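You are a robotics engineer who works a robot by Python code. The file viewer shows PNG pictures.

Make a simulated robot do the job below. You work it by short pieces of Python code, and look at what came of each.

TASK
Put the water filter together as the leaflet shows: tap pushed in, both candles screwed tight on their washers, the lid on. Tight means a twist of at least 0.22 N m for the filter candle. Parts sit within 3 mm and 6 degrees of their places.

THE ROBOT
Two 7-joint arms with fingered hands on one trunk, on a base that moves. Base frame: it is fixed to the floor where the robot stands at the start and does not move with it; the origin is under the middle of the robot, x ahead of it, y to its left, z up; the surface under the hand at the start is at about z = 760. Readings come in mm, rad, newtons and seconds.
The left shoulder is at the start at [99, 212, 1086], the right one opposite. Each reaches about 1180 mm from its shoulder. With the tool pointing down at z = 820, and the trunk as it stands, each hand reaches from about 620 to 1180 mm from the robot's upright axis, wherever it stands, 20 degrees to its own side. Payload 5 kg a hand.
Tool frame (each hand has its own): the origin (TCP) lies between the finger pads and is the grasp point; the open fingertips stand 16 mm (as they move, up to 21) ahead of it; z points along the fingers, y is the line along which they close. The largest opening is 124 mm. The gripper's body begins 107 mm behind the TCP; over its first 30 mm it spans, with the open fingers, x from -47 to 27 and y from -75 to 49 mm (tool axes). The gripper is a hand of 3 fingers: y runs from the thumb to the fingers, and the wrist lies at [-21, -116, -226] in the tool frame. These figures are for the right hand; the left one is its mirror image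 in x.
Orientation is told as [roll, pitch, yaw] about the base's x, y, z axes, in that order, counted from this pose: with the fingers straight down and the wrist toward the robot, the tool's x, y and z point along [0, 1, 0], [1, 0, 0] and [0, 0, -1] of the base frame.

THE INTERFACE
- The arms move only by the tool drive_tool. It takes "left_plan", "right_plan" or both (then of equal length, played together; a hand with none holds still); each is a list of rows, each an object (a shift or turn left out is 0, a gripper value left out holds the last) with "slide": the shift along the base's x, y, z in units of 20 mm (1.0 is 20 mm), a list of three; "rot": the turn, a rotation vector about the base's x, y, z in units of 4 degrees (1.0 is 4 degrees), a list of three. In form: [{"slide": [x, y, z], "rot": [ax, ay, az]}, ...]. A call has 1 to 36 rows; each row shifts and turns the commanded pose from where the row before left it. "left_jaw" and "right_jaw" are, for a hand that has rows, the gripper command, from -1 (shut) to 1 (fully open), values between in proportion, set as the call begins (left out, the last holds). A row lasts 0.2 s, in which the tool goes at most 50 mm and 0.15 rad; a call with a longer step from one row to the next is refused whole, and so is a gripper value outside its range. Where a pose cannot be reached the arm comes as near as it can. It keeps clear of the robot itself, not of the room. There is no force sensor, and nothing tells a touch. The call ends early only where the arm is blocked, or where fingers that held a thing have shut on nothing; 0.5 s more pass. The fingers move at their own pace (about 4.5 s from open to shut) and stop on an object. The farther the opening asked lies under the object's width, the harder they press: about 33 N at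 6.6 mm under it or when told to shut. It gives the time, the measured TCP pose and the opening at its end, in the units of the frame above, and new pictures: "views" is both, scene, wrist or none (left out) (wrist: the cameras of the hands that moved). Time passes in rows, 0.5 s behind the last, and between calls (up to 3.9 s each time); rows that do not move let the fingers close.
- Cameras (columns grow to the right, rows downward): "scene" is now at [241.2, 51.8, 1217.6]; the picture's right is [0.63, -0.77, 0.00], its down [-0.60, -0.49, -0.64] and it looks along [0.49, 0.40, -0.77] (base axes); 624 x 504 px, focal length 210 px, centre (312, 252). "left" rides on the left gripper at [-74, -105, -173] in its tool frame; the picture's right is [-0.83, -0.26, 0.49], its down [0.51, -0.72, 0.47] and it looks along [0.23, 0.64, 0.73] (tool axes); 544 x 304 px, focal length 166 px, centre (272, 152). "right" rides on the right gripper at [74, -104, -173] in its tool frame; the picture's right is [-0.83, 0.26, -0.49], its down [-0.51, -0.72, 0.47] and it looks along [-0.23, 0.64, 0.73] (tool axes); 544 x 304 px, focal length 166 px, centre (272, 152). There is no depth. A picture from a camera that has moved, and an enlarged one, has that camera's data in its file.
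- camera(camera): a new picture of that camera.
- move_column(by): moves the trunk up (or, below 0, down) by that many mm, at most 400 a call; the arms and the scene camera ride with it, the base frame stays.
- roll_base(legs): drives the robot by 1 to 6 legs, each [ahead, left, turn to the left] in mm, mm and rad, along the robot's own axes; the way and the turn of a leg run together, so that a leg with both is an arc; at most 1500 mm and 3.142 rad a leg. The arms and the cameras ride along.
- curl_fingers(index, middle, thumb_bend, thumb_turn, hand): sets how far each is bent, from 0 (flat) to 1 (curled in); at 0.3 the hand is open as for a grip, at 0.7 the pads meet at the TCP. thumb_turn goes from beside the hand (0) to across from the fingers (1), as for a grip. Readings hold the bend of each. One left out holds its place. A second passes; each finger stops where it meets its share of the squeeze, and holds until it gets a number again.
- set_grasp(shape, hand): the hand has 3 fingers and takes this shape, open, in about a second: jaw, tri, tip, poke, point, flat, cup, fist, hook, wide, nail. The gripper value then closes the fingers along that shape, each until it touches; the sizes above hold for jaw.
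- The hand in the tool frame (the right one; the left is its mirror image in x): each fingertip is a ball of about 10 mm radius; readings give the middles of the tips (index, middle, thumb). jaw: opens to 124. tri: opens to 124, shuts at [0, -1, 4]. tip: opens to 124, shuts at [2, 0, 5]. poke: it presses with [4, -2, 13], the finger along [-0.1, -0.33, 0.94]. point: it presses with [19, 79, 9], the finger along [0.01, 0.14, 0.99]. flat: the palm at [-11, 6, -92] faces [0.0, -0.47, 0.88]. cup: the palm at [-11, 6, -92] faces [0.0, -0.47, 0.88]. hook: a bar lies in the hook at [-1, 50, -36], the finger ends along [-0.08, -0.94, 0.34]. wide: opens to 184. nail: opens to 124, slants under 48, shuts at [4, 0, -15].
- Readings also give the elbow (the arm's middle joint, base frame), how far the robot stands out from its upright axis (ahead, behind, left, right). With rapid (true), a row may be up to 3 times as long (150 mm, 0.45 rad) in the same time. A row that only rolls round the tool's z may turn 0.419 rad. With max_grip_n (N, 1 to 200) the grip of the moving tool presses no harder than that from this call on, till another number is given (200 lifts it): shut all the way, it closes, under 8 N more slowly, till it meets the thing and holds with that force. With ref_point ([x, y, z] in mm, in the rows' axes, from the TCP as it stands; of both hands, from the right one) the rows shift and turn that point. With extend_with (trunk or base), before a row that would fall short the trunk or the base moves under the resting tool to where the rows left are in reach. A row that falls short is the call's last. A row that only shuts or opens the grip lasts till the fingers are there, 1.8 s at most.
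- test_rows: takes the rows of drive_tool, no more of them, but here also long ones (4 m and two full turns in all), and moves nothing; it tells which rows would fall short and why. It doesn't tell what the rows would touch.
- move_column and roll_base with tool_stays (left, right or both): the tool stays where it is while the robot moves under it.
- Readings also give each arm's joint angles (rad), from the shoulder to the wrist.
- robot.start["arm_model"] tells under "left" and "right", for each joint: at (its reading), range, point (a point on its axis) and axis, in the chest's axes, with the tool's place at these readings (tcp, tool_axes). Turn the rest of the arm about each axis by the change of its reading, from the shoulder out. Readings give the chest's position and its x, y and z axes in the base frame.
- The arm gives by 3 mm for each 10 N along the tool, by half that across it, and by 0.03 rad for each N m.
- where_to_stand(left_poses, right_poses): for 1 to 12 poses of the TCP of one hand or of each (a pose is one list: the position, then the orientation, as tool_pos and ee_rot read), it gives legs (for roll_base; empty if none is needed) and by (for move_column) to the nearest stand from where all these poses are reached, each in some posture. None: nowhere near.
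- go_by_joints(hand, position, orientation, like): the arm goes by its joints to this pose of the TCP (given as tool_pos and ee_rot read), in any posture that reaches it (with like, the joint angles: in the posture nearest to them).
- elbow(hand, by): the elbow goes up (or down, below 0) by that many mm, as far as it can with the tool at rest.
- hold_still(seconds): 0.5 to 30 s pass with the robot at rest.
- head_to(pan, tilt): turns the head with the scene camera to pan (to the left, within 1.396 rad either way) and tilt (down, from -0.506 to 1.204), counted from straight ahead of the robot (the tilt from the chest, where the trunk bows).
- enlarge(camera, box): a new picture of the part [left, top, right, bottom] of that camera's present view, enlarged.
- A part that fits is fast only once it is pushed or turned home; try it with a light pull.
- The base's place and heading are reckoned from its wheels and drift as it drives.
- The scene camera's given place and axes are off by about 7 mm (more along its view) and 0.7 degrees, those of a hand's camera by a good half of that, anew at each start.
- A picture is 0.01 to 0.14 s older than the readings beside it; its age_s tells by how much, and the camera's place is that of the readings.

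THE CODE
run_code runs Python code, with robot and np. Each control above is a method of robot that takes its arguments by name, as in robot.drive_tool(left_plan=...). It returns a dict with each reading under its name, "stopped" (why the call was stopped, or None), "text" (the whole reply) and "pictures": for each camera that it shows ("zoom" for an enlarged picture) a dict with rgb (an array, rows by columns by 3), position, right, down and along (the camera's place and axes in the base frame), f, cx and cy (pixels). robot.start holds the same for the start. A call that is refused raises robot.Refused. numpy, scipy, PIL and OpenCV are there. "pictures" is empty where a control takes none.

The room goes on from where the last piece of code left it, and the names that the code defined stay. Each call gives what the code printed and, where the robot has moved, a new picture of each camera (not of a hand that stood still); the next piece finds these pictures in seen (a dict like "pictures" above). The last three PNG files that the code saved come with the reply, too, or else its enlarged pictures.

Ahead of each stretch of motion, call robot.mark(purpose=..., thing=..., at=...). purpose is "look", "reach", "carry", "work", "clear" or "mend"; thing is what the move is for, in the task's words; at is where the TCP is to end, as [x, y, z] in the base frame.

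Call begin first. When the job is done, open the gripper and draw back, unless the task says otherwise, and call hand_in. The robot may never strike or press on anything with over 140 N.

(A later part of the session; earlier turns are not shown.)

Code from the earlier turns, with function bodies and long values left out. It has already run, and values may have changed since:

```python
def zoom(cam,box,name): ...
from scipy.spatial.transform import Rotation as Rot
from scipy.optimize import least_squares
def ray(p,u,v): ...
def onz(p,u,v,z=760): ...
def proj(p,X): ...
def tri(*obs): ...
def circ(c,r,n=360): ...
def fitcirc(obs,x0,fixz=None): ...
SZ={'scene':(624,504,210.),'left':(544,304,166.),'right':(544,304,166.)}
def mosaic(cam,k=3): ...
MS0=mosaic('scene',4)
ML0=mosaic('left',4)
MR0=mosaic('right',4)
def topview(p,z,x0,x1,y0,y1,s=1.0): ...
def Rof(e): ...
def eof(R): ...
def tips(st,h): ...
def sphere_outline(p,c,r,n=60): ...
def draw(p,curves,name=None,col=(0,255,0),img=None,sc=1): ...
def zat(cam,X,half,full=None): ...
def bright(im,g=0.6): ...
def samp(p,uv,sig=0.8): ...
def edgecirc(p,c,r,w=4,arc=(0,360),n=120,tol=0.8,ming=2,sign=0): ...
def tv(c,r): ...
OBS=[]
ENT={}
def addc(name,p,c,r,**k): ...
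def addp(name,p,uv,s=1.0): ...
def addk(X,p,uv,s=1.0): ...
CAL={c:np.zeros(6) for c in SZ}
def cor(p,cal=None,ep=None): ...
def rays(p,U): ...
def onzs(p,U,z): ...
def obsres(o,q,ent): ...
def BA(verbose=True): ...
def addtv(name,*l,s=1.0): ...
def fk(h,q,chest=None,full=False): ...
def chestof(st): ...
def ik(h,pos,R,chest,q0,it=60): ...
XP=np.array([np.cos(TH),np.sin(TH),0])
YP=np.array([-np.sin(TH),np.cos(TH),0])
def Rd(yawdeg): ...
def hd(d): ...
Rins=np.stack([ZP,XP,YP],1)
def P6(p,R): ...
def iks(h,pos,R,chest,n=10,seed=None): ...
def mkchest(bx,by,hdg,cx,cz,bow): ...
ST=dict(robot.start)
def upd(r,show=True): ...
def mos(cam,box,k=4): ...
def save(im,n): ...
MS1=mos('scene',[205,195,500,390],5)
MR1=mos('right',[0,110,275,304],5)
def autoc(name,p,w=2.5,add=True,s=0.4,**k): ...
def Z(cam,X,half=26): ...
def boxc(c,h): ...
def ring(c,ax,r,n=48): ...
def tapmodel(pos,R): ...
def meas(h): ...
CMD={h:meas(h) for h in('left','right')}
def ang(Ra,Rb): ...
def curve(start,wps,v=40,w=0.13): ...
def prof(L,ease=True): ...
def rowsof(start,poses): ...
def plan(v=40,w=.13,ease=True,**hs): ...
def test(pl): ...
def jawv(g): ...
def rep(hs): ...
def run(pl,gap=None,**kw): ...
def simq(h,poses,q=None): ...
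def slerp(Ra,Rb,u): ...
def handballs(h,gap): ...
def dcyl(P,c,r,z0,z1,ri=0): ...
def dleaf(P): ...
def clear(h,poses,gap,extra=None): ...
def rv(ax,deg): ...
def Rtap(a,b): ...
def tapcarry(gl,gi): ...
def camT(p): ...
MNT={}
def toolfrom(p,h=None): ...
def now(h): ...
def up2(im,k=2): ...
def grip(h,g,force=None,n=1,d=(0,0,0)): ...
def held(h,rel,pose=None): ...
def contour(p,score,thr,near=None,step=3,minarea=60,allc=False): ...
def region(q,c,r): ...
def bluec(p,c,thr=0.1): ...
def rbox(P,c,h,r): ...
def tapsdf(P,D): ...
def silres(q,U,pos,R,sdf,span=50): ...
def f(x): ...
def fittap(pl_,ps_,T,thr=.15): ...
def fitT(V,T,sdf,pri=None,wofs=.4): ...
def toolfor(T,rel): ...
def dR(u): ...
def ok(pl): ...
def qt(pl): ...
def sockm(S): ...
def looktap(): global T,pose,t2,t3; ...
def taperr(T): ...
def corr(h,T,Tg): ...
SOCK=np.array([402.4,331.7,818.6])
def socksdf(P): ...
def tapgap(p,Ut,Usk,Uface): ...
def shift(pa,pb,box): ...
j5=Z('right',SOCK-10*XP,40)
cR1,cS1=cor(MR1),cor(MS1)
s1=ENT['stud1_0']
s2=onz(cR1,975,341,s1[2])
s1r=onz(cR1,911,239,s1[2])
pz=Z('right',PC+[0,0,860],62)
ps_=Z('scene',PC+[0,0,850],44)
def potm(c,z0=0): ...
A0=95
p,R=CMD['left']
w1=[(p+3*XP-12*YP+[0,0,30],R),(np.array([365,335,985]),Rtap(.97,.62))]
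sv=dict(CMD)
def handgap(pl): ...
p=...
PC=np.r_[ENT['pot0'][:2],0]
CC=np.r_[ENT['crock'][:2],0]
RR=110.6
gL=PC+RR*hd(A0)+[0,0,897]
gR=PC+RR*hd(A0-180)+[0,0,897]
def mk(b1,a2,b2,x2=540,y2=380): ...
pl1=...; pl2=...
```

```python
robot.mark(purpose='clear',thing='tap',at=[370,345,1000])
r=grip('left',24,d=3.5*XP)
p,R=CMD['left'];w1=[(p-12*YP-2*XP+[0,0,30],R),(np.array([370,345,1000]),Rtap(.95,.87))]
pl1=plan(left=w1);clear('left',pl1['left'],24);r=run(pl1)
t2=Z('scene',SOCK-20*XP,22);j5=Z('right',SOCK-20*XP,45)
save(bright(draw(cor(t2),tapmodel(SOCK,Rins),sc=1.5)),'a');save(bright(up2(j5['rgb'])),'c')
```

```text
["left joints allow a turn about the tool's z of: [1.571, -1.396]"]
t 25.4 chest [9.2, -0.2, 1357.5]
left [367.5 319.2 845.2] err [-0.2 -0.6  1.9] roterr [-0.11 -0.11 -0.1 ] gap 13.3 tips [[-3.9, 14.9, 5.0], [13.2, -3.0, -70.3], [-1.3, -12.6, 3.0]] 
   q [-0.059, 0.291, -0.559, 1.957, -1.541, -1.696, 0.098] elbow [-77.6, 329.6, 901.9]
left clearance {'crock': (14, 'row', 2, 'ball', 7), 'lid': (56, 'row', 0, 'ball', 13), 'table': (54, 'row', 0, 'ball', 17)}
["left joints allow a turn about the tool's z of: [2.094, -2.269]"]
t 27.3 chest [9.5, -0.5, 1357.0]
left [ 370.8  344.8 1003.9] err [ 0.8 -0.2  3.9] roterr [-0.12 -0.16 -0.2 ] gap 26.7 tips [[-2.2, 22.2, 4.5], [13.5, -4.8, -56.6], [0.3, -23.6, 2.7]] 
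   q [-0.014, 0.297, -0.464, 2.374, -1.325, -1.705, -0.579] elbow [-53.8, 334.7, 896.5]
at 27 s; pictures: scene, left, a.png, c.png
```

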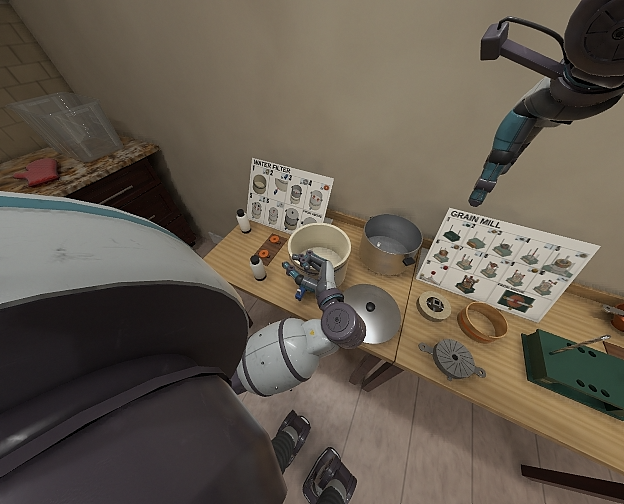

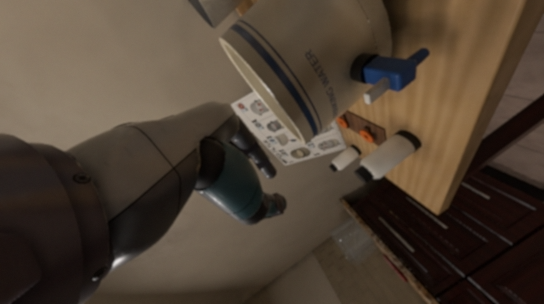

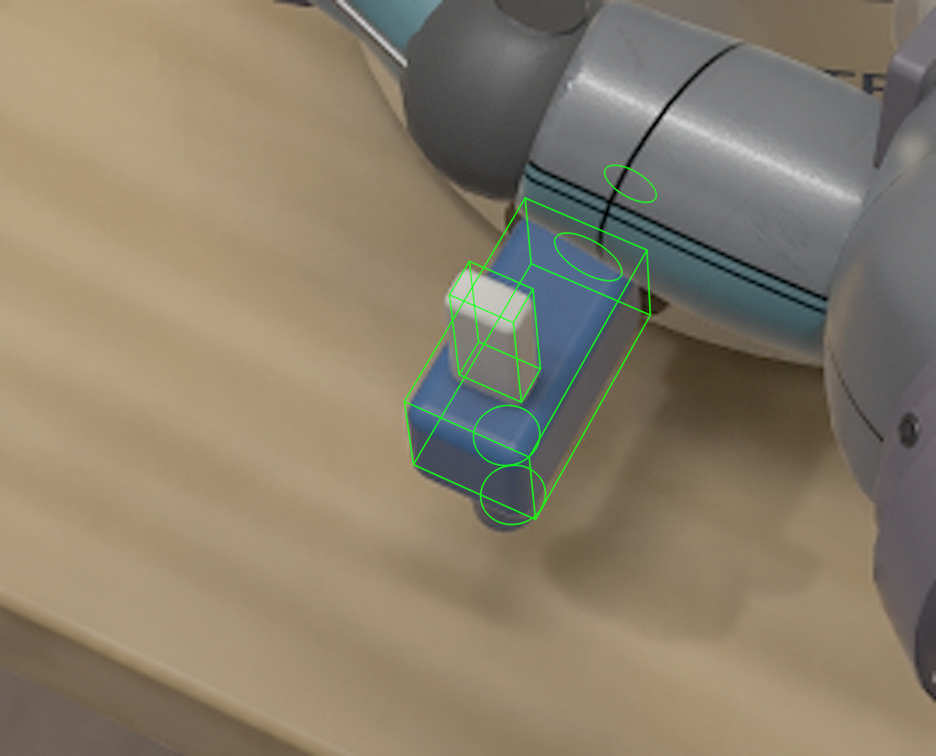

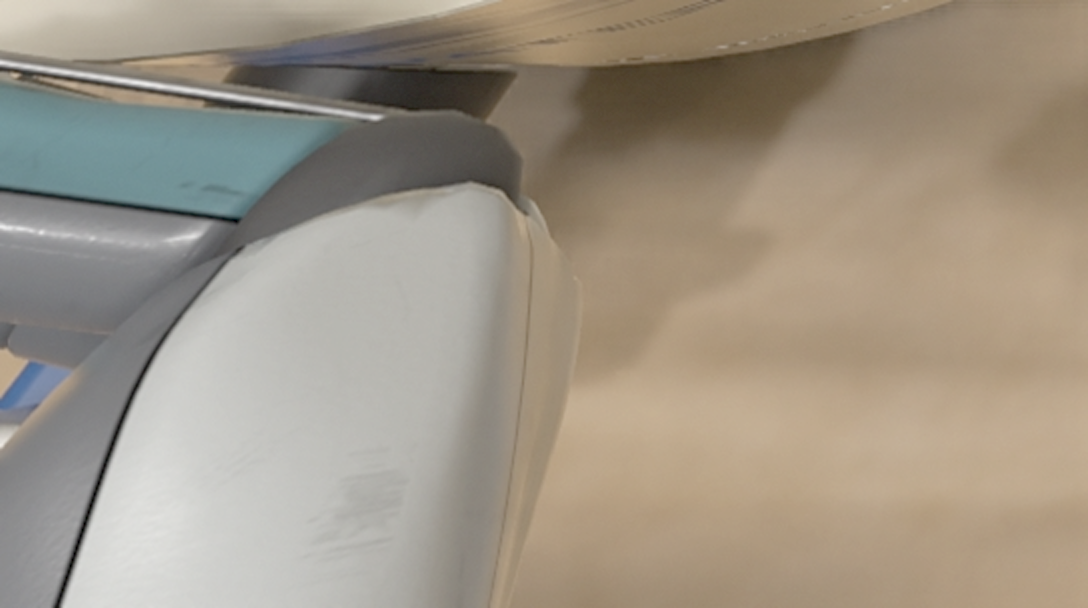

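```python
tapL=Z('left',SOCK-10*XP,70);sideL=Z('left',[430,620,800],60)
robot.mark(purpose='reach',thing='upper pot',at=[float(v) for v in gL])
r=upd(robot.set_grasp(shape='tri',hand='left'),False);print(ST['left_fingertips'],ST['left_bend'])
a2,b2=.55,.68
pl2=plan(left=[(np.array([540,380,1030]),Rtap(a2,b2)),(gL+[-25,8,100],slerp(Rd(A0-180),Rtap(a2,b2),.1)),(gL+[0,0,50],Rd(A0-180))],right=[(gR+[-20,-8,130],Rd(A0-8)),(gR+[0,0,50],Rd(A0))])
clear('left',pl2['left'],80);clear('right',pl2['right'],80);print(handgap(pl2))
DY=104.1-59.3
def potposes(c,dz,dy): return {'left':(c+RR*hd(A0+dy)+[0,0,897+dz],Rd(A0-180+dy)),'right':(c+RR*hd(A0-180+dy)+[0,0,897+dz],Rd(A0+dy))}
fut=[potposes(PC,0,0),potposes(PC,190,10),potposes((PC+CC)/2,200,28),potposes(CC,190,DY),potposes(CC,155,DY)]
print(qt({h:pl2[h]+[f_[h] for f_ in fut] for h in pl2}))
if 'every' in qt(pl2):
    r=run(pl2,gap={'left':44,'right':44})
save(bright(up2(tapL['rgb'])),'a');save(bright(up2(sideL['rgb'])),'b')
```

```text
[[-11.4, 71.0, 4.4], [12.0, 66.3, 4.9], [-0.4, -71.1, 2.8]] [0.31, 0.33, 0.33, 0.97]
left clearance {'crock': (37, 'row', 0, 'ball', 9), 'pot': (47, 'row', 18, 'ball', 2), 'wall': (36, 'row', 18, 'ball', 16)}
right clearance {'pot': (47, 'row', 18, 'ball', 2), 'leaf': (42, 'row', 18, 'ball', 2)}
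73.19999999999993
every row is in reach
["left joints allow a turn about the tool's z of: [1.92, -4.887]", "right joints allow a turn about the tool's z of: [3.84, -0.873]"]
t 33.3 chest [9.1, -0.5, 1357.6]
left [770.6 299.  949.4] err [-1.6 -0.3  2.4] roterr [ 0.01 -0.11 -0.08] gap 42.6 tips [[-11.9, 32.5, 5.0], [12.8, 30.9, 4.8], [0.6, -32.8, 3.6]] 
   q [0.993, 0.442, -0.215, 1.194, 1.15, -1.768, -1.283] elbow [352.8, 408.5, 1063.0]
right [792.6  79.1 947.7] err [1.1 0.1 0.7] roterr [-0.47  0.08 -0.35] gap 43.9 tips [[8.1, 31.4, 5.0], [-15.5, 31.9, 4.7], [0.7, -33.7, 3.3]] 
   q [1.372, 0.236, -1.129, 1.038, 1.581, -1.267, -1.026] elbow [464.1, -291.0, 1168.4]
at 33 s; pictures: scene, right, left, a.png, b.png
```

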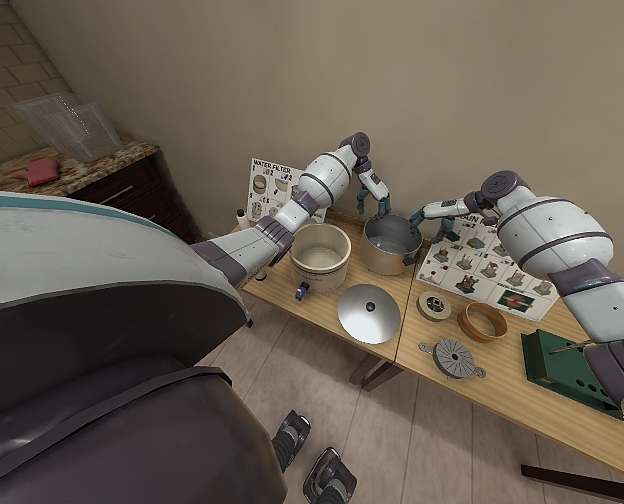

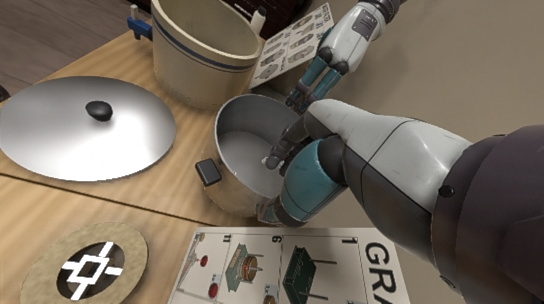

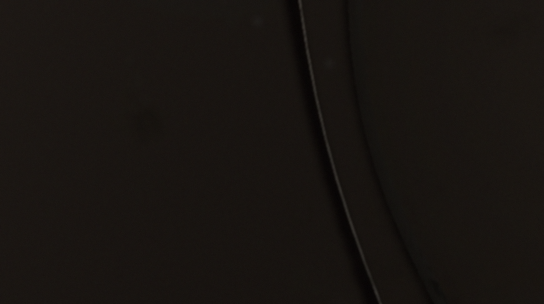

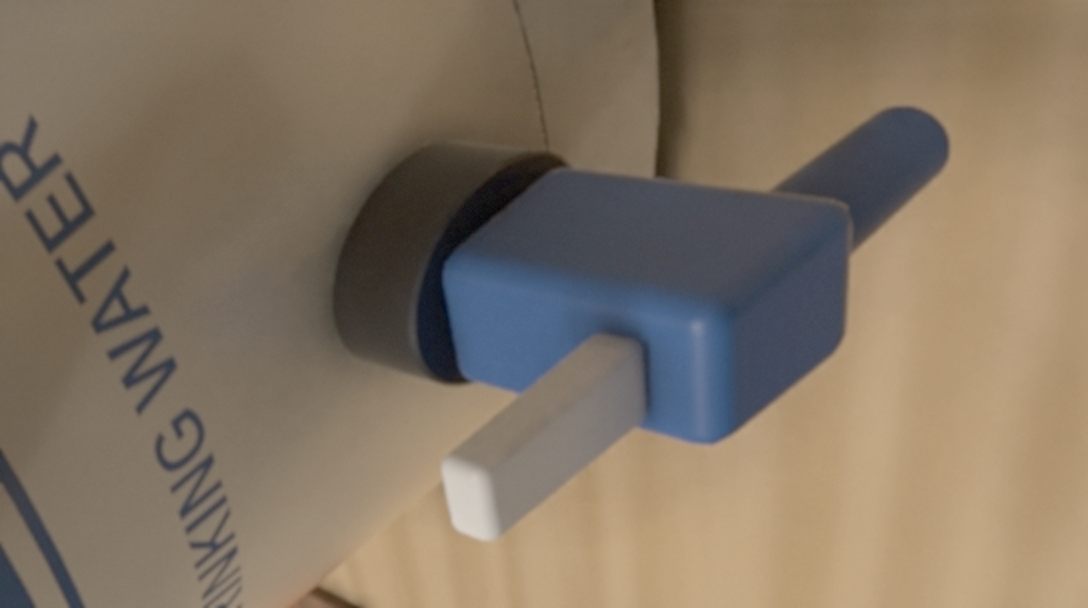

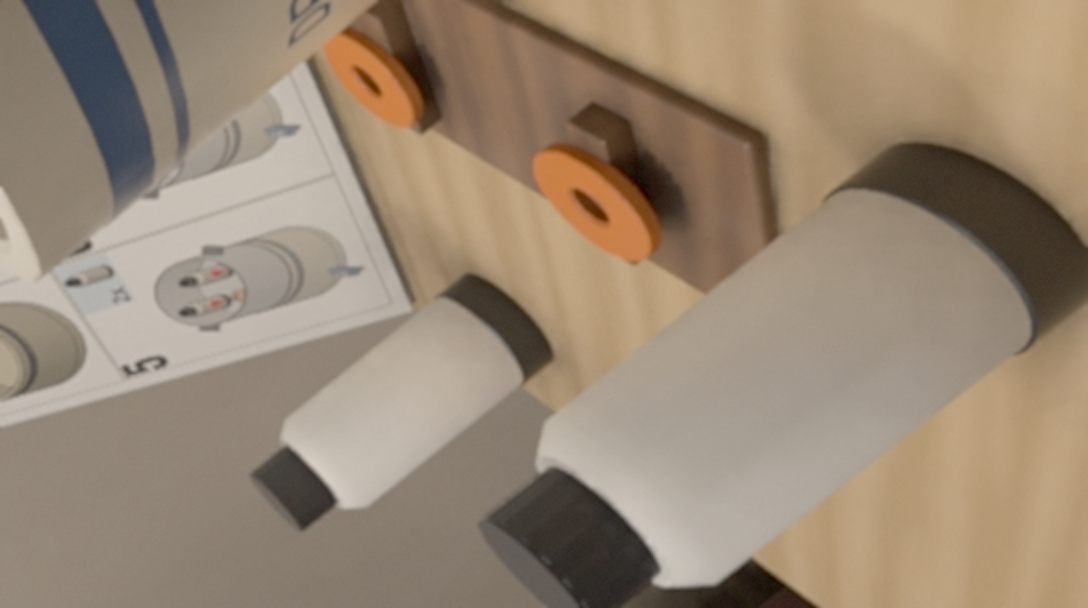

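```python
def camfore(h,q):
    p,R,P,A=fk(h,q,chestof(ST),True);c=p+R@MNT[h][0];w=P[5];a=A[4]*np.sign(A[4]@(P[4]-w));t=(c-w)@a;return round(t),round(np.linalg.norm(c-w-t*a)),P[3].round()
def swivel(h,q,dz):
    q=np.array(q,float);ch=chestof(ST);p0,R0_,P,A=fk(h,q,ch,True);zt=P[3][2]+dz
    for k in range(80):
        p,R,P,A=fk(h,q,ch,True);J=np.vstack([np.cross(A,p-P).T/300,A.T,np.r_[np.cross(A[:3],P[3]-P[:3])[:,2],0,0,0,0]/300])
        e=np.r_[(p0-p)/300,Rot.from_matrix(R0_@R.T).as_rotvec(),np.clip(zt-P[3][2],-15,15)/300];q+=np.linalg.solve(J.T@J+1e-3*np.eye(7),J.T@e)
    return q
for dz in(0,50,100,150,200,250):
    q=swivel('left',ST['left_joint angles'],dz);print(dz,q.round(2),camfore('left',q))
print(camfore('right',ST['right_joint angles']),camfore('left',[0.033, 1.091, 0.236, 1.216, 1.702, -1.735, -2.051]))
save(Z('scene',[700,400,1130],60),'a')
```

```text
0 [ 0.99  0.44 -0.22  1.19  1.15 -1.77 -1.28] (106, 29, array([ 354.,  409., 1062.]))
50 [ 1.08  0.62 -0.57  1.19  1.45 -1.56 -1.23] (97, 51, array([ 348.,  475., 1112.]))
100 [ 1.2   0.73 -0.88  1.19  1.67 -1.4  -1.23] (88, 65, array([ 350.,  511., 1162.]))
150 [ 1.36  0.8  -1.18  1.19  1.88 -1.27 -1.25] (79, 76, array([ 357.,  532., 1212.]))
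200 [ 1.53  0.83 -1.5   1.19  2.08 -1.15 -1.31] (70, 85, array([ 366.,  540., 1262.]))
250 [ 1.71  0.82 -1.82  1.19  2.3  -1.04 -1.4 ] (60, 92, array([ 379.,  537., 1312.]))
(75, 80, array([ 465., -292., 1170.])) (82, 73, array([  21.,  640., 1137.]))
at 33 s; pictures: a.png
```

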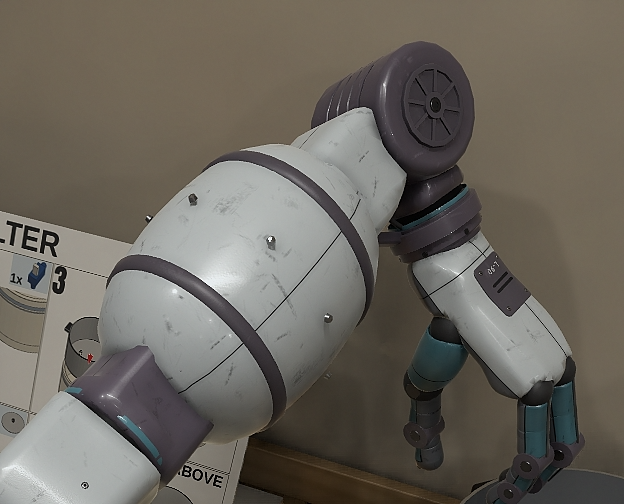

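```python
robot.mark(purpose='reach',thing='upper pot',at=[float(v) for v in gL])
r=upd(robot.elbow(hand='left',by=170),False);print(r['stopped']);rep(['left']);print(camfore('left',ST['left_joint angles']))
ML3=mos('left',[150,0,544,304],3);MR3=mos('right',[0,0,394,304],3)
for p in(ML3,MR3):
    for n in('pot0','crock','lid'): autoc(n,p,w=4,sign=1 if n=='pot0' else 0,add=False)
pp=potposes(PC,0,0);pl=plan(v=20,**{h:[pp[h]] for h in pp})
if 'every' in qt(pl): r=run(pl,gap={'left':30,'right':30})
save(Z('scene',PC+[0,0,900],55),'a')
```

```text
None
left [770.8 298.8 948.9] err [-1.4 -0.5  1.9] roterr [-0.23  0.04  0.03] gap 42.6 tips [[-11.9, 32.5, 5.0], [12.8, 30.9, 4.8], [0.6, -32.8, 3.6]] 
   q [1.428, 0.815, -1.312, 1.19, 1.963, -1.218, -1.278] elbow [359.3, 538.3, 1233.2]
(75, 80, array([ 361.,  536., 1233.]))
pot0 left 39 [781.9 184.7 109.3] 0.25
crock left 34 [530.9 360.8 117.2] 0.21
lid left 60 [504.1 101.6 115.4] 0.36
pot0 right 49 [780.3 192.8 109.9] 0.29
crock right 29 [531.8 366.4 114.1] 0.32
lid right 104 [501.8 107.6 115.5] 0.21
["left joints allow a turn about the tool's z of: [1.745, -4.014]", "right joints allow a turn about the tool's z of: [3.665, -0.698]"]
t 37.1 chest [9.0, -0.4, 1357.6]
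left [770.7 298.8 896.9] err [-1.5 -0.5 -0.1] roterr [-0.23  0.04  0.03] gap 29.6 tips [[-11.8, 23.9, 4.5], [12.1, 24.2, 5.0], [0.4, -26.0, 3.0]] 
   q [1.377, 0.787, -1.326, 1.134, 1.969, -1.175, -1.342] elbow [363.8, 526.8, 1210.9]
right [791.9  79.6 897.6] err [0.4 0.6 0.6] roterr [-0.47  0.13  0.28] gap 32.4 tips [[7.7, 23.8, 5.0], [-14.2, 24.3, 5.0], [-0.2, -26.6, 2.7]] 
   q [1.326, 0.209, -1.131, 0.97, 1.567, -1.236, -1.101] elbow [458.6, -278.9, 1150.4]
at 37 s; pictures: scene, right, left, a.png
```

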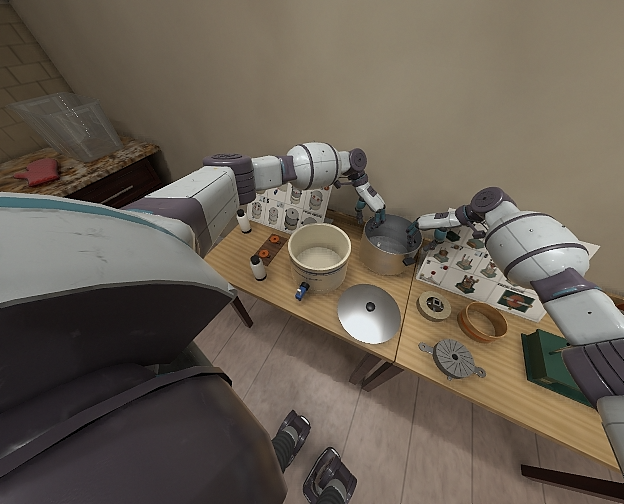

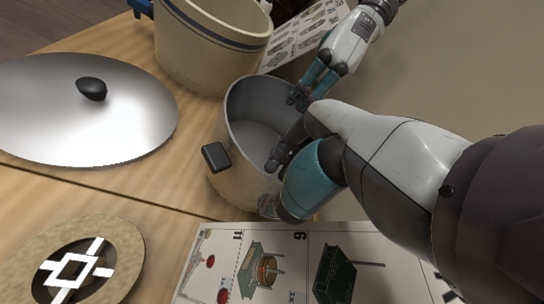

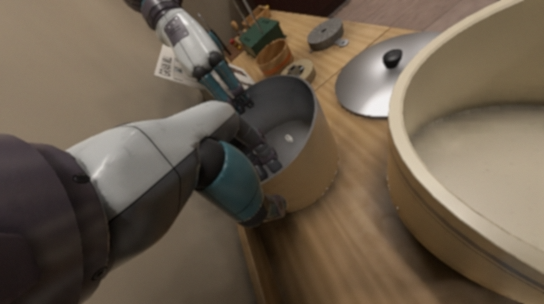

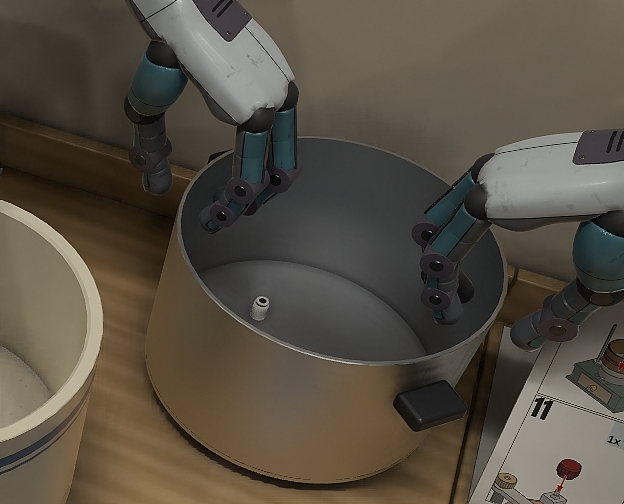

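```python
PN={}
def pkey(p): return (p['cam'],)+tuple(np.round(p['position'],1))
_cor=cor
def cor(p,cal=None,ep=None,pn=None):
    cal=CAL[p['cam']] if cal is None else cal
    pn=PN.get(pkey(p),np.zeros(6)) if pn is None else pn
    return _cor(p,cal+pn,np.zeros(3))
from scipy.sparse import lil_matrix
def BA(verbose=True,show=None):
    for o in OBS:
        if o['kind']=='pt' and o['name'] not in ENT:
            oo=[(cor(k['p']),*k['uv'][0]) for k in OBS if k['name']==o['name']]
            ENT[o['name']]=tri(*oo)[0] if len(oo)>1 else onz(*oo[0])
    names=[n for n in ENT if any(o['name']==n for o in OBS)];keys=sorted({pkey(o['p']) for o in OBS})
    x0=np.concatenate([CAL[c] for c in SZ]+[PN.get(k,np.zeros(6)) for k in keys]+[ENT[n] for n in names]);nk=18+6*len(keys)
    idx={};i=nk
    for n in names: idx[n]=np.arange(i,i+len(ENT[n]));i+=len(ENT[n])
    ci={c:np.arange(6*i,6*i+6) for i,c in enumerate(SZ)};ki={k:np.arange(18+6*i,24+6*i) for i,k in enumerate(keys)}
    pri=np.array([7,7,7,4,4,8]+[4,4,4,2.3,2.3,4.5]*2+sum([[.8,.8,.8,.5,.5,.5] if k[0]=='scene' else [1.8,1.8,1.8,.8,.8,.8] for k in keys],[]))
    def one(o,x):
        p=o['p'];return obsres(o,cor(p,x[ci[p['cam']]],None,x[ki[pkey(p)]]),{o['name']:x[idx[o['name']]]} if o['name'] in idx else {})
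    x=x0.copy()
    for it in range(6):
        H=np.zeros((len(x),len(x)));g=np.zeros(len(x));H[np.arange(nk),np.arange(nk)]=1/pri**2;g[:nk]=x[:nk]/pri**2;H+=1e-6*np.eye(len(x));allr=[]
        for o in OBS:
            r=one(o,x);p=o['p'];cols=np.r_[ci[p['cam']],idx.get(o['name'],[])].astype(int);J=[]
            for c in cols:
                x[c]+=.01;J.append((one(o,x)-r)/.01);x[c]-=.01
            J=np.array(J).T;J=np.hstack([J,J[:,:6]]);cols=np.r_[cols,ki[pkey(p)]];w=1/(1+r*r/4)
            H[np.ix_(cols,cols)]+=J.T@(J*w[:,None]);g[cols]+=J.T@(w*r);allr.append(r)
        x-=np.linalg.solve(H,g)
    sd=np.sqrt(np.diag(np.linalg.inv(H)))
    CAL.update({c:x[ci[c]] for c in SZ});PN.update({k:x[ki[k]] for k in keys});ENT.update({n:x[idx[n]] for n in names})
    if verbose:
        for c in SZ: print(c,CAL[c].round(1),sd[ci[c]].round(1))
        for k in keys: print(k[0],np.round(k[1:]),PN[k].round(1))
        for n in names:
            if show is None or n in show: print(n,ENT[n].round(1),sd[idx[n]].round(1))
        for o,r in zip(OBS,allr):
            if abs(r).max()>2.5: print(' res',o['name'],o['p']['cam'],round(float(abs(r).max()),1))
for p in(ML3,MR3):
    for n in('pot0','crock','lid'): autoc(n,p,w=6,sign=1 if n=='pot0' else 0)
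autoc('stone',MR3,w=5)
BA(show=['crock','lid','pot0','cA','cB','w1','w2','sock','stud1_0'])
```

```text
pot0 left 49 [783.  184.6 110.4] 0.28
crock left 46 [531.9 360.5 116.3] 0.23
lid left 63 [504.2 101.  115.6] 0.35
pot0 right 64 [780.5 193.4 110.2] 0.27
crock right 63 [529.3 369.8 116.7] 0.29
lid right 106 [501.8 107.6 115.5] 0.19
stone right 76 [669.4 -68.2  55.1] 0.3
scene [ -2.2 -12.7  -5.9  -3.7   2.8  -1.5] [0.9 1.4 1.4 1.  0.8 1. ]
left [-0.8 -4.9  8.8  0.3  1.7 -2. ] [1.6 1.5 1.7 0.8 0.8 0.9]
right [ 3.3 -0.6 -1.7  1.6  2.2 -1.4] [1.4 1.5 1.6 0.7 0.7 0.8]
left [ 359.  437. 1240.] [ 0.  -0.7  0.5 -0.8 -0.2  0.2]
left [ 690.  396. 1123.] [-0.2 -0.3  1.2  0.8  0.4 -0.3]
right [ 496.  102. 1460.] [ 0.4 -0.  -0.4 -0.3 -0.   0.5]
right [ 496.  104. 1201.] [ 0.3  0.5 -0.6  0.9 -0.2 -0.5]
right [ 729.  -28. 1124.] [ 0.  -0.6  0.6 -0.3  0.5 -0.1]
scene [ 129.   52. 1507.] [-0.1 -0.   0.1  0.1  0.1  0.4]
scene [ 241.   52. 1218.] [ 0.1 -0.2 -0.2 -0.1 -0.1 -0.4]
crock [530.7 363.2 930.7 115.3] [0.5 0.5 0.8 0.2]
lid [502.7 104.7 772.4 114.6] [0.5 0.5 1.  0.2]
pot0 [779.4 188.9 911.3 109.3] [0.6 0.5 0.8 0.2]
cA [352.8 530.7 884. ] [0.8 1.2 1.4]
cB [488.8 794.2 883.8] [1.4 2.4 1.9]
w1 [435.1 599.9 781.4  20.8] [0.9 1.2 1.2 0.1]
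w2 [527.1 627.3 781.3  20.9] [1.  1.2 1.2 0.1]
stud1_0 [804.9 231.6 796.3] [1.7 0.8 2.3]
sock [401.5 331.  820.8] [0.7 0.8 1.3]
at 37 s; pictures: none, as the robot has not moved
```

```python
PC=np.r_[ENT['pot0'][:2],0];CC=np.r_[ENT['crock'][:2],0];SOCK=ENT['sock'].copy()
r=run({h:[CMD[h]]*3 for h in CMD},gap={'left':0,'right':0},max_grip_n=28)
ps_=Z('scene',PC+[0,0,880],50);save(ps_,'a');U=autoc('pot0',ps_,w=4,sign=1,add=False)
```

```text
["left joints allow a turn about the tool's z of: [1.745, -4.014]", "right joints allow a turn about the tool's z of: [3.665, -0.698]"]
t 39.9 chest [10.8, 1.3, 1356.6]
left [771.6 299.1 896.4] err [-0.6 -0.2 -0.6] roterr [-0.35  0.03  0.03] gap 1.0 tips [[-13.1, 10.2, 4.0], [11.6, 11.0, 3.9], [-1.2, -8.4, 3.0]] 
   q [1.377, 0.787, -1.325, 1.134, 1.97, -1.175, -1.342] elbow [363.8, 526.8, 1210.9]
right [791.7  79.1 897.6] err [0.2 0.1 0.6] roterr [-0.29  0.03  0.17] gap 0.3 tips [[8.1, 6.7, 4.3], [-15.2, 7.2, 4.5], [0.2, -11.6, 3.7]] 
   q [1.326, 0.211, -1.129, 0.977, 1.567, -1.236, -1.1] elbow [455.1, -280.1, 1147.6]
pot0 scene 94 [780.8 189.3 109.9] 0.3
at 40 s; pictures: scene, right, left, a.png
```

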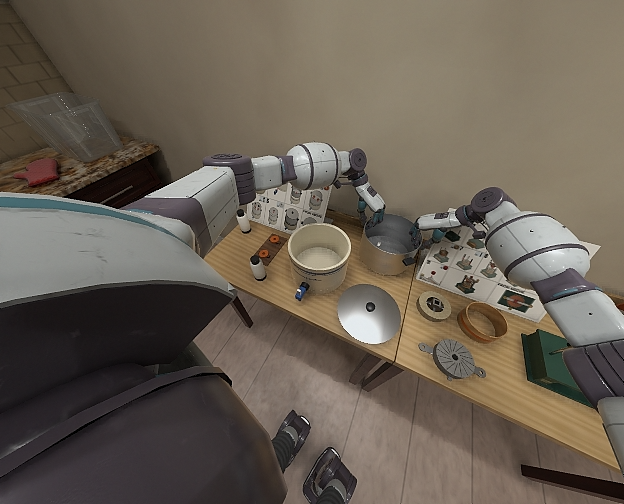

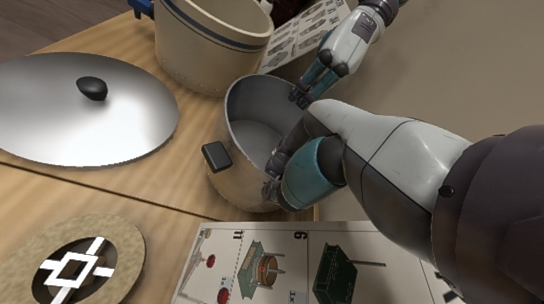

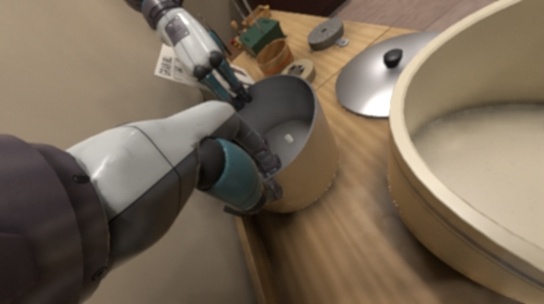

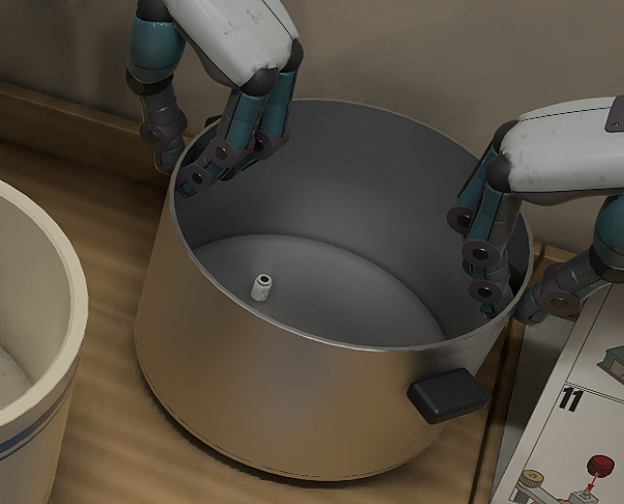

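```python
POT=[PC+[0,0,911.3],np.eye(3)];GREL={h:(CMD[h][0]-POT[0],CMD[h][1]) for h in CMD}
def potplan(wps,v=28,w=.08,ease=True):
    at,L=curve(tuple(POT),wps,v,w);ps=[at(u) for u in prof(L,ease)]
    return {h:[(p+R@GREL[h][0],R@GREL[h][1]) for p,R in ps] for h in CMD},ps[-1]
robot.mark(purpose='carry',thing='upper pot',at=[float(v) for v in potposes(CC,160,DY)['left'][0]])
pl,e=potplan([(POT[0]+[-8,3,60],np.eye(3))],v=18);r=run(pl);POT[:]=e
ps_=Z('scene',POT[0]-[0,0,50],56);save(draw(cor(ps_),[circ(POT[0],109.4)],sc=1.5),'a')
```

```text
["left joints allow a turn about the tool's z of: [1.92, -3.84]", "right joints allow a turn about the tool's z of: [3.84, -0.873]"]
t 41.4 chest [11.1, 1.5, 1356.2]
left [765.7 303.1 957.8] err [1.5 0.8 0.8] roterr [-0.35  0.03 -0.08] gap 0.9 tips [[-11.4, 7.8, 4.0], [11.6, 11.0, 3.9], [1.0, -7.7, 1.8]] 
   q [1.426, 0.841, -1.299, 1.229, 1.96, -1.223, -1.262] elbow [350.7, 544.8, 1231.3]
right [783.1  83.5 959.7] err [-0.4  1.5  2.7] roterr [-0.36  0.14  0.34] gap 0.3 tips [[8.5, 5.6, 2.5], [-15.2, 7.2, 4.5], [-1.1, -10.8, 3.3]] 
   q [1.377, 0.25, -1.129, 1.089, 1.581, -1.278, -0.995] elbow [461.2, -295.2, 1169.2]
at 41 s; pictures: scene, right, left, a.png
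```

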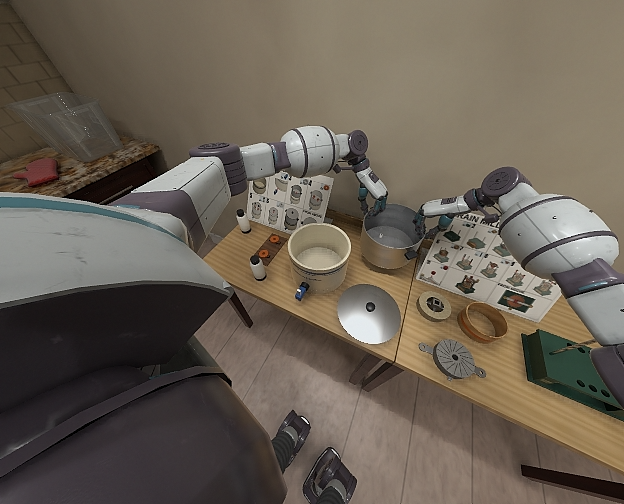

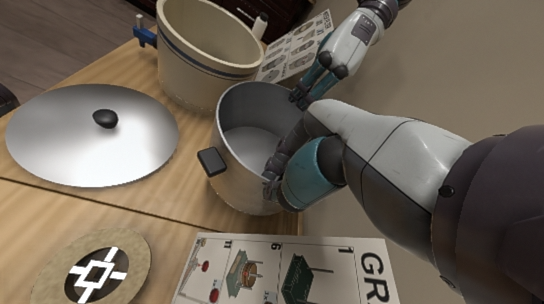

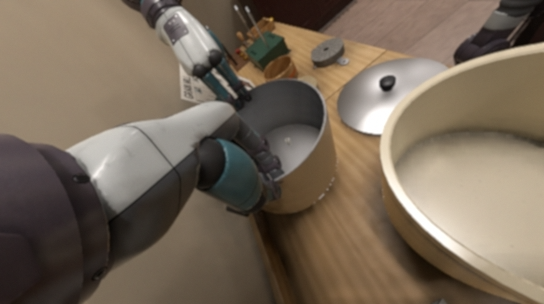

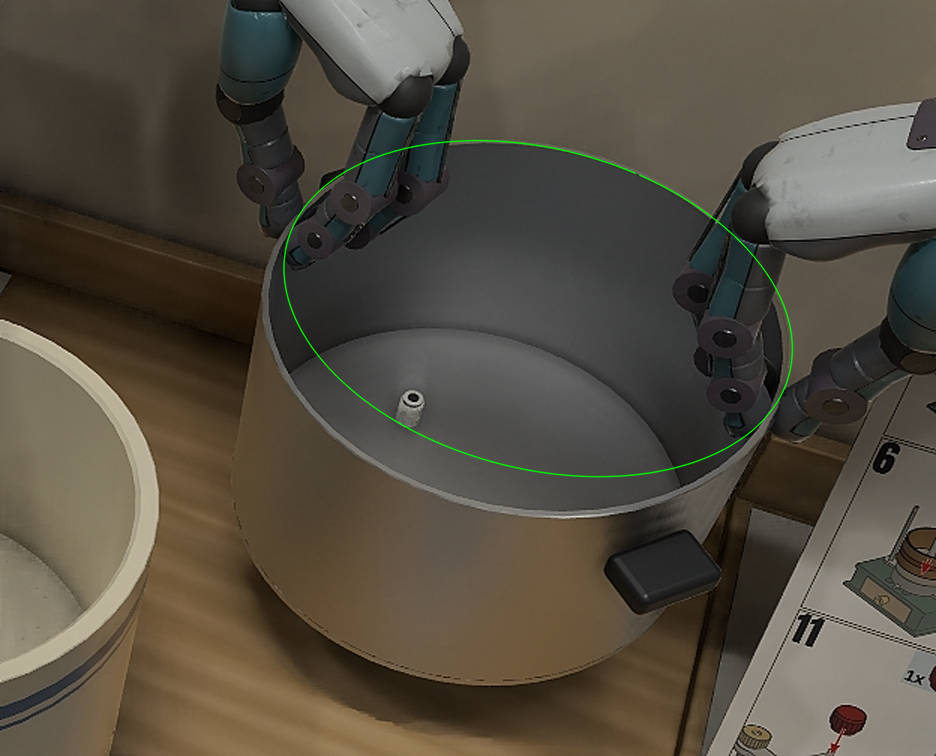

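```python
def fitring(ps,c,R,r,ws=(12,5,2.5),sign=1,n=180,fitr=False,verbose=True,ming=3):
    c=np.array(c,float)
    for w in ws:
        V=[]
        for p in ps:
            q=cor(p);ql=dict(q);ql.update(position=R.T@(q['position']-c),right=R.T@q['right'],down=R.T@q['down'],along=R.T@q['along'])
            U,x,sd=edgecirc(ql,[0,0,0],r,w=w,sign=sign,n=n,tol=max(.7,w/3),ming=ming);V.append((q,U))
        def f(x):
            Rn=Rot.from_rotvec([x[3]/100,x[4]/100,0]).as_matrix()@R;nn=Rn[:,2];cc=c+x[:3];out=[]
            for i,(q,U) in enumerate(V):
                if len(U)==0: continue
                o=q['position']+x[5+3*i:8+3*i];d=rays(q,U);X=o+d*(((cc-o)@nn)/(d@nn))[:,None];out.append(np.linalg.norm(X-cc,axis=1)-r)
            return np.concatenate(out+[x[5:]*.5])
        s=least_squares(f,np.zeros(5+3*len(ps)),loss='soft_l1',f_scale=.5);c=c+s.x[:3];R=Rot.from_rotvec([s.x[3]/100,s.x[4]/100,0]).as_matrix()@R
    if verbose: print('ring',c.round(1),'tilt',np.degrees(Rot.from_matrix(R).as_rotvec()).round(2),[len(v[1]) for v in V],'med',np.median(abs(s.fun)).round(2),'offs',s.x[5:].round(1))
    return c,R
pl_=Z('left',POT[0]-[0,0,40],130);pr_=Z('right',POT[0]-[0,0,40],130)
c,R=fitring([ps_,pl_,pr_],POT[0]+[0,0,-8],rv([0,1,0],-4),109.5)
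def potrim(c,R): return [circ([0,0,0],109.5)@R.T+c,circ([0,0,-138],112.3)@R.T+c]
save(draw(cor(ps_),potrim(c,R),sc=1.5),'a');save(np.vstack([draw(cor(p),potrim(c,R),sc=2) for p in(pl_,pr_)]),'b')
for h in CMD: print(h,((tips(ST,h)-c)@R)[:,2])
a=Z('left',CMD['left'][0],40);b=Z('right',CMD['right'][0],40);save(bright(np.hstack([a['rgb'],b['rgb']])),'c')
```

```text
ring [763.5 193.2 972.2] tilt [-0.41 -7.04  0.01] [27, 24, 19] med 0.3 offs [ 1.2  0.7  0.6 -0.  -0.4 -0.1 -1.1 -0.2 -0.5]
left [-16.421 -19.177 -15.578]
right [-16.906 -21.819 -19.099]
at 41 s; pictures: a.png, b.png, c.png
```

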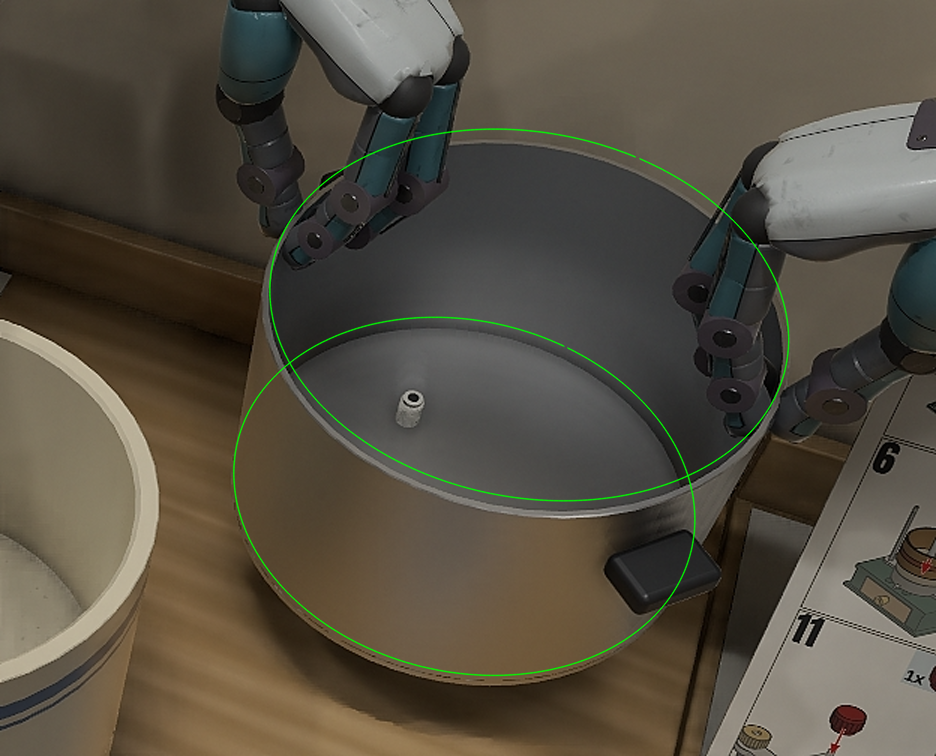

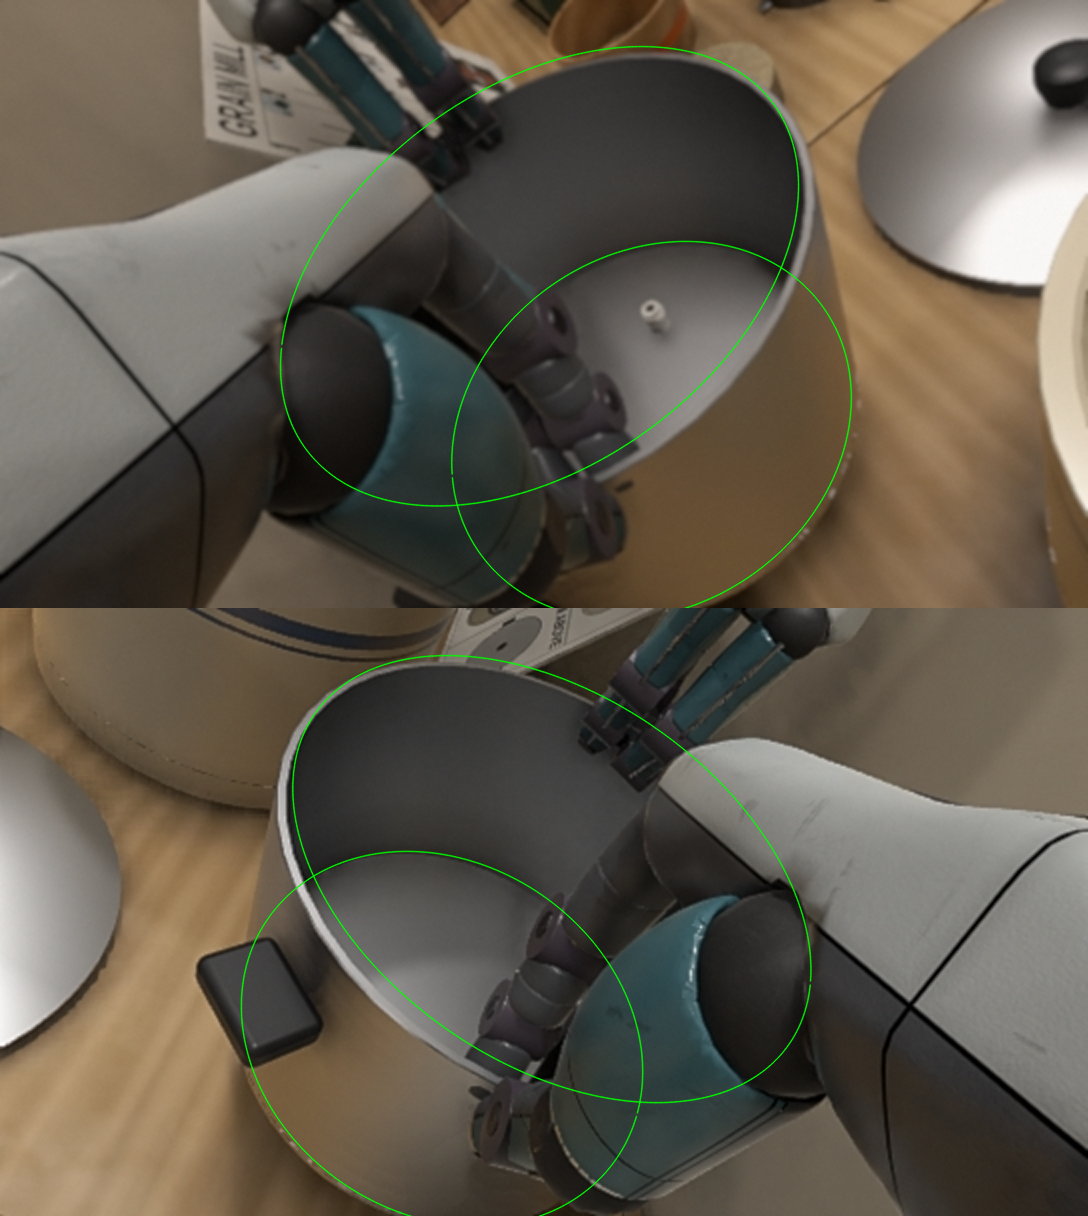

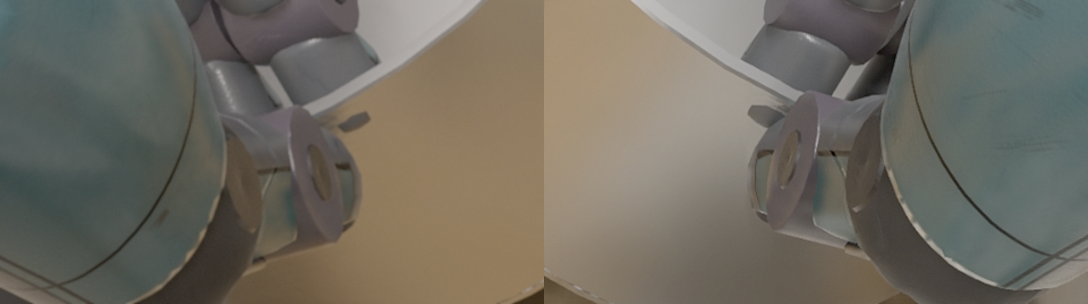

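```python
def ringpts(V,c,R,r):
    def f(x):
        Rn=Rot.from_rotvec([x[3]/100,x[4]/100,0]).as_matrix()@R;nn=Rn[:,2];cc=c+x[:3];out=[]
        for q,U in V:
            o=q['position'];d=rays(q,np.array(U,float));X=o+d*(((cc-o)@nn)/(d@nn))[:,None];out.append(np.linalg.norm(X-cc,axis=1)-r)
        return np.concatenate(out)
    s=least_squares(f,np.zeros(5));return c+s.x[:3],Rot.from_rotvec([s.x[3]/100,s.x[4]/100,0]).as_matrix()@R
c,R=ringpts([(cor(ps_),np.array([(268,310),(490,145),(640,180),(560,512),(400,477),(700,478),(300,390)])/1.5),(cor(pl_),np.array([(640,58),(803,180),(720,385),(770,100),(780,295)])/2),(cor(pr_),np.array([(440,58),(288,180),(370,385),(330,95),(300,280)])/2)],c,R,109.5)
c,R=fitring([ps_,pl_,pr_],c,R,109.5,ws=(3,2))
save(draw(cor(ps_),potrim(c,R),sc=1.5),'a')
for h in CMD: 
    L_=(tips(ST,h)-c)@R;print(h,L_[:,2],np.hypot(L_[:,0],L_[:,1]))
print(POT[0])
```

```text
ring [763.2 192.7 964.5] tilt [-0.39 -6.38  0.01] [149, 72, 74] med 0.15 offs [-0.8  0.1 -0.4  0.2  0.5  0.2  0.4 -0.6  0.1]
left [ -8.932 -11.422  -7.964] [102.15  101.46  118.252]
right [ -9.137 -13.784 -11.199] [104.82  105.833 121.587]
[771.444 191.922 971.3  ]
at 41 s; pictures: a.png
```

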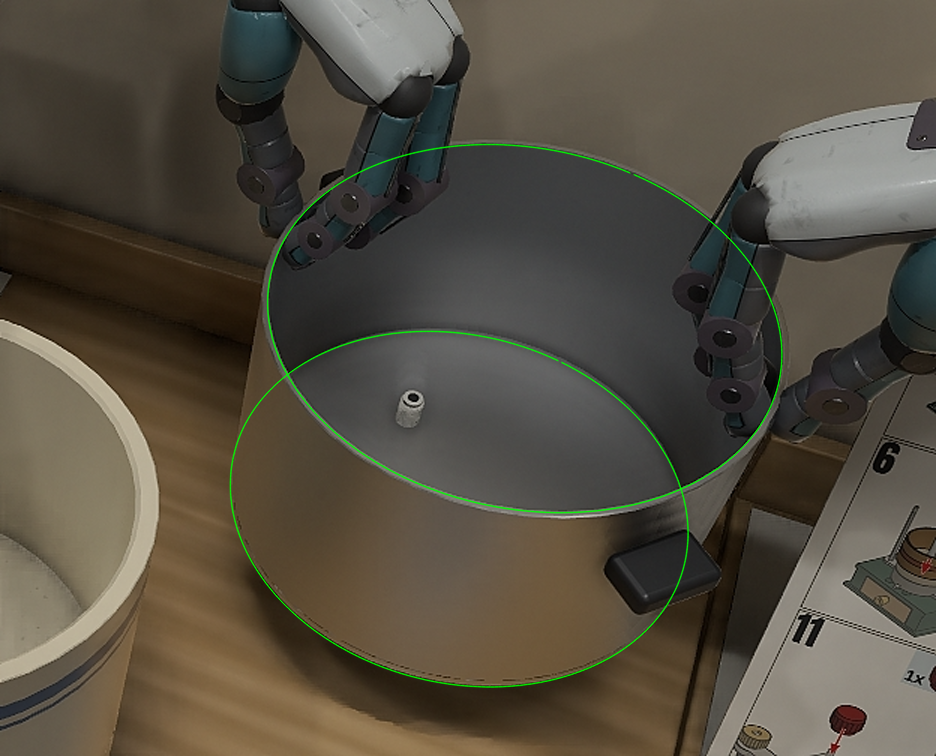

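```python
r=upd(robot.hold_still(seconds=0.6),False);print(ST['clock']);rep(CMD);print(ST['left_bend'],ST['right_bend'])
def lookpot(c,R,ws=(4,2)):
    global ps_,pl_,pr_
    ps_=Z('scene',c-[0,0,50],56 if c[2]<1000 else 78);pl_=Z('left',c-[0,0,40],130);pr_=Z('right',c-[0,0,40],130)
    c,R=fitring([ps_,pl_,pr_],c,R,109.5,ws=ws);save(draw(cor(ps_),potrim(c,R),sc=1.5),'a')
    for h in CMD: 
        L_=(tips(ST,h)-c)@R;print(h,L_[:,2],np.hypot(L_[:,0],L_[:,1]))
    return c,R
c,R=lookpot(c,R)
a2_=Z('left',CMD['left'][0],40);b2_=Z('right',CMD['right'][0],40);save(bright(np.vstack([np.hstack([a['rgb'],b['rgb']]),np.hstack([a2_['rgb'],b2_['rgb']])])),'c')
```

```text
42.0
left [765.7 303.  957.8] err [1.5 0.7 0.8] roterr [-0.36  0.14 -0.08] gap 1.0 tips [[-11.4, 7.8, 4.0], [11.6, 11.0, 3.9], [1.0, -7.7, 1.8]] 
   q [1.426, 0.841, -1.299, 1.227, 1.96, -1.225, -1.264] elbow [350.7, 544.8, 1231.3]
right [783.3  83.4 959.9] err [-0.2  1.4  2.9] roterr [-0.31  0.2   0.28] gap 0.3 tips [[9.9, 4.4, 4.1], [-15.2, 7.2, 4.5], [-1.1, -10.5, 2.2]] 
   q [1.377, 0.25, -1.127, 1.089, 1.581, -1.278, -0.995] elbow [461.2, -295.2, 1169.2]
[0.71, 0.7, 0.7, 1.0] [0.71, 0.7, 0.7, 1.0]
ring [763.  192.6 964.6] tilt [-0.43 -6.25  0.02] [151, 71, 80] med 0.16 offs [-0.6  0.1 -0.2  0.1  0.4  0.1  0.4 -0.4  0.1]
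left [ -9.059 -11.542  -8.078] [102.062 101.417 118.183]
right [-10.659 -13.824 -10.187] [106.102 106.041 121.45 ]
at 42 s; pictures: scene, a.png, c.png
```

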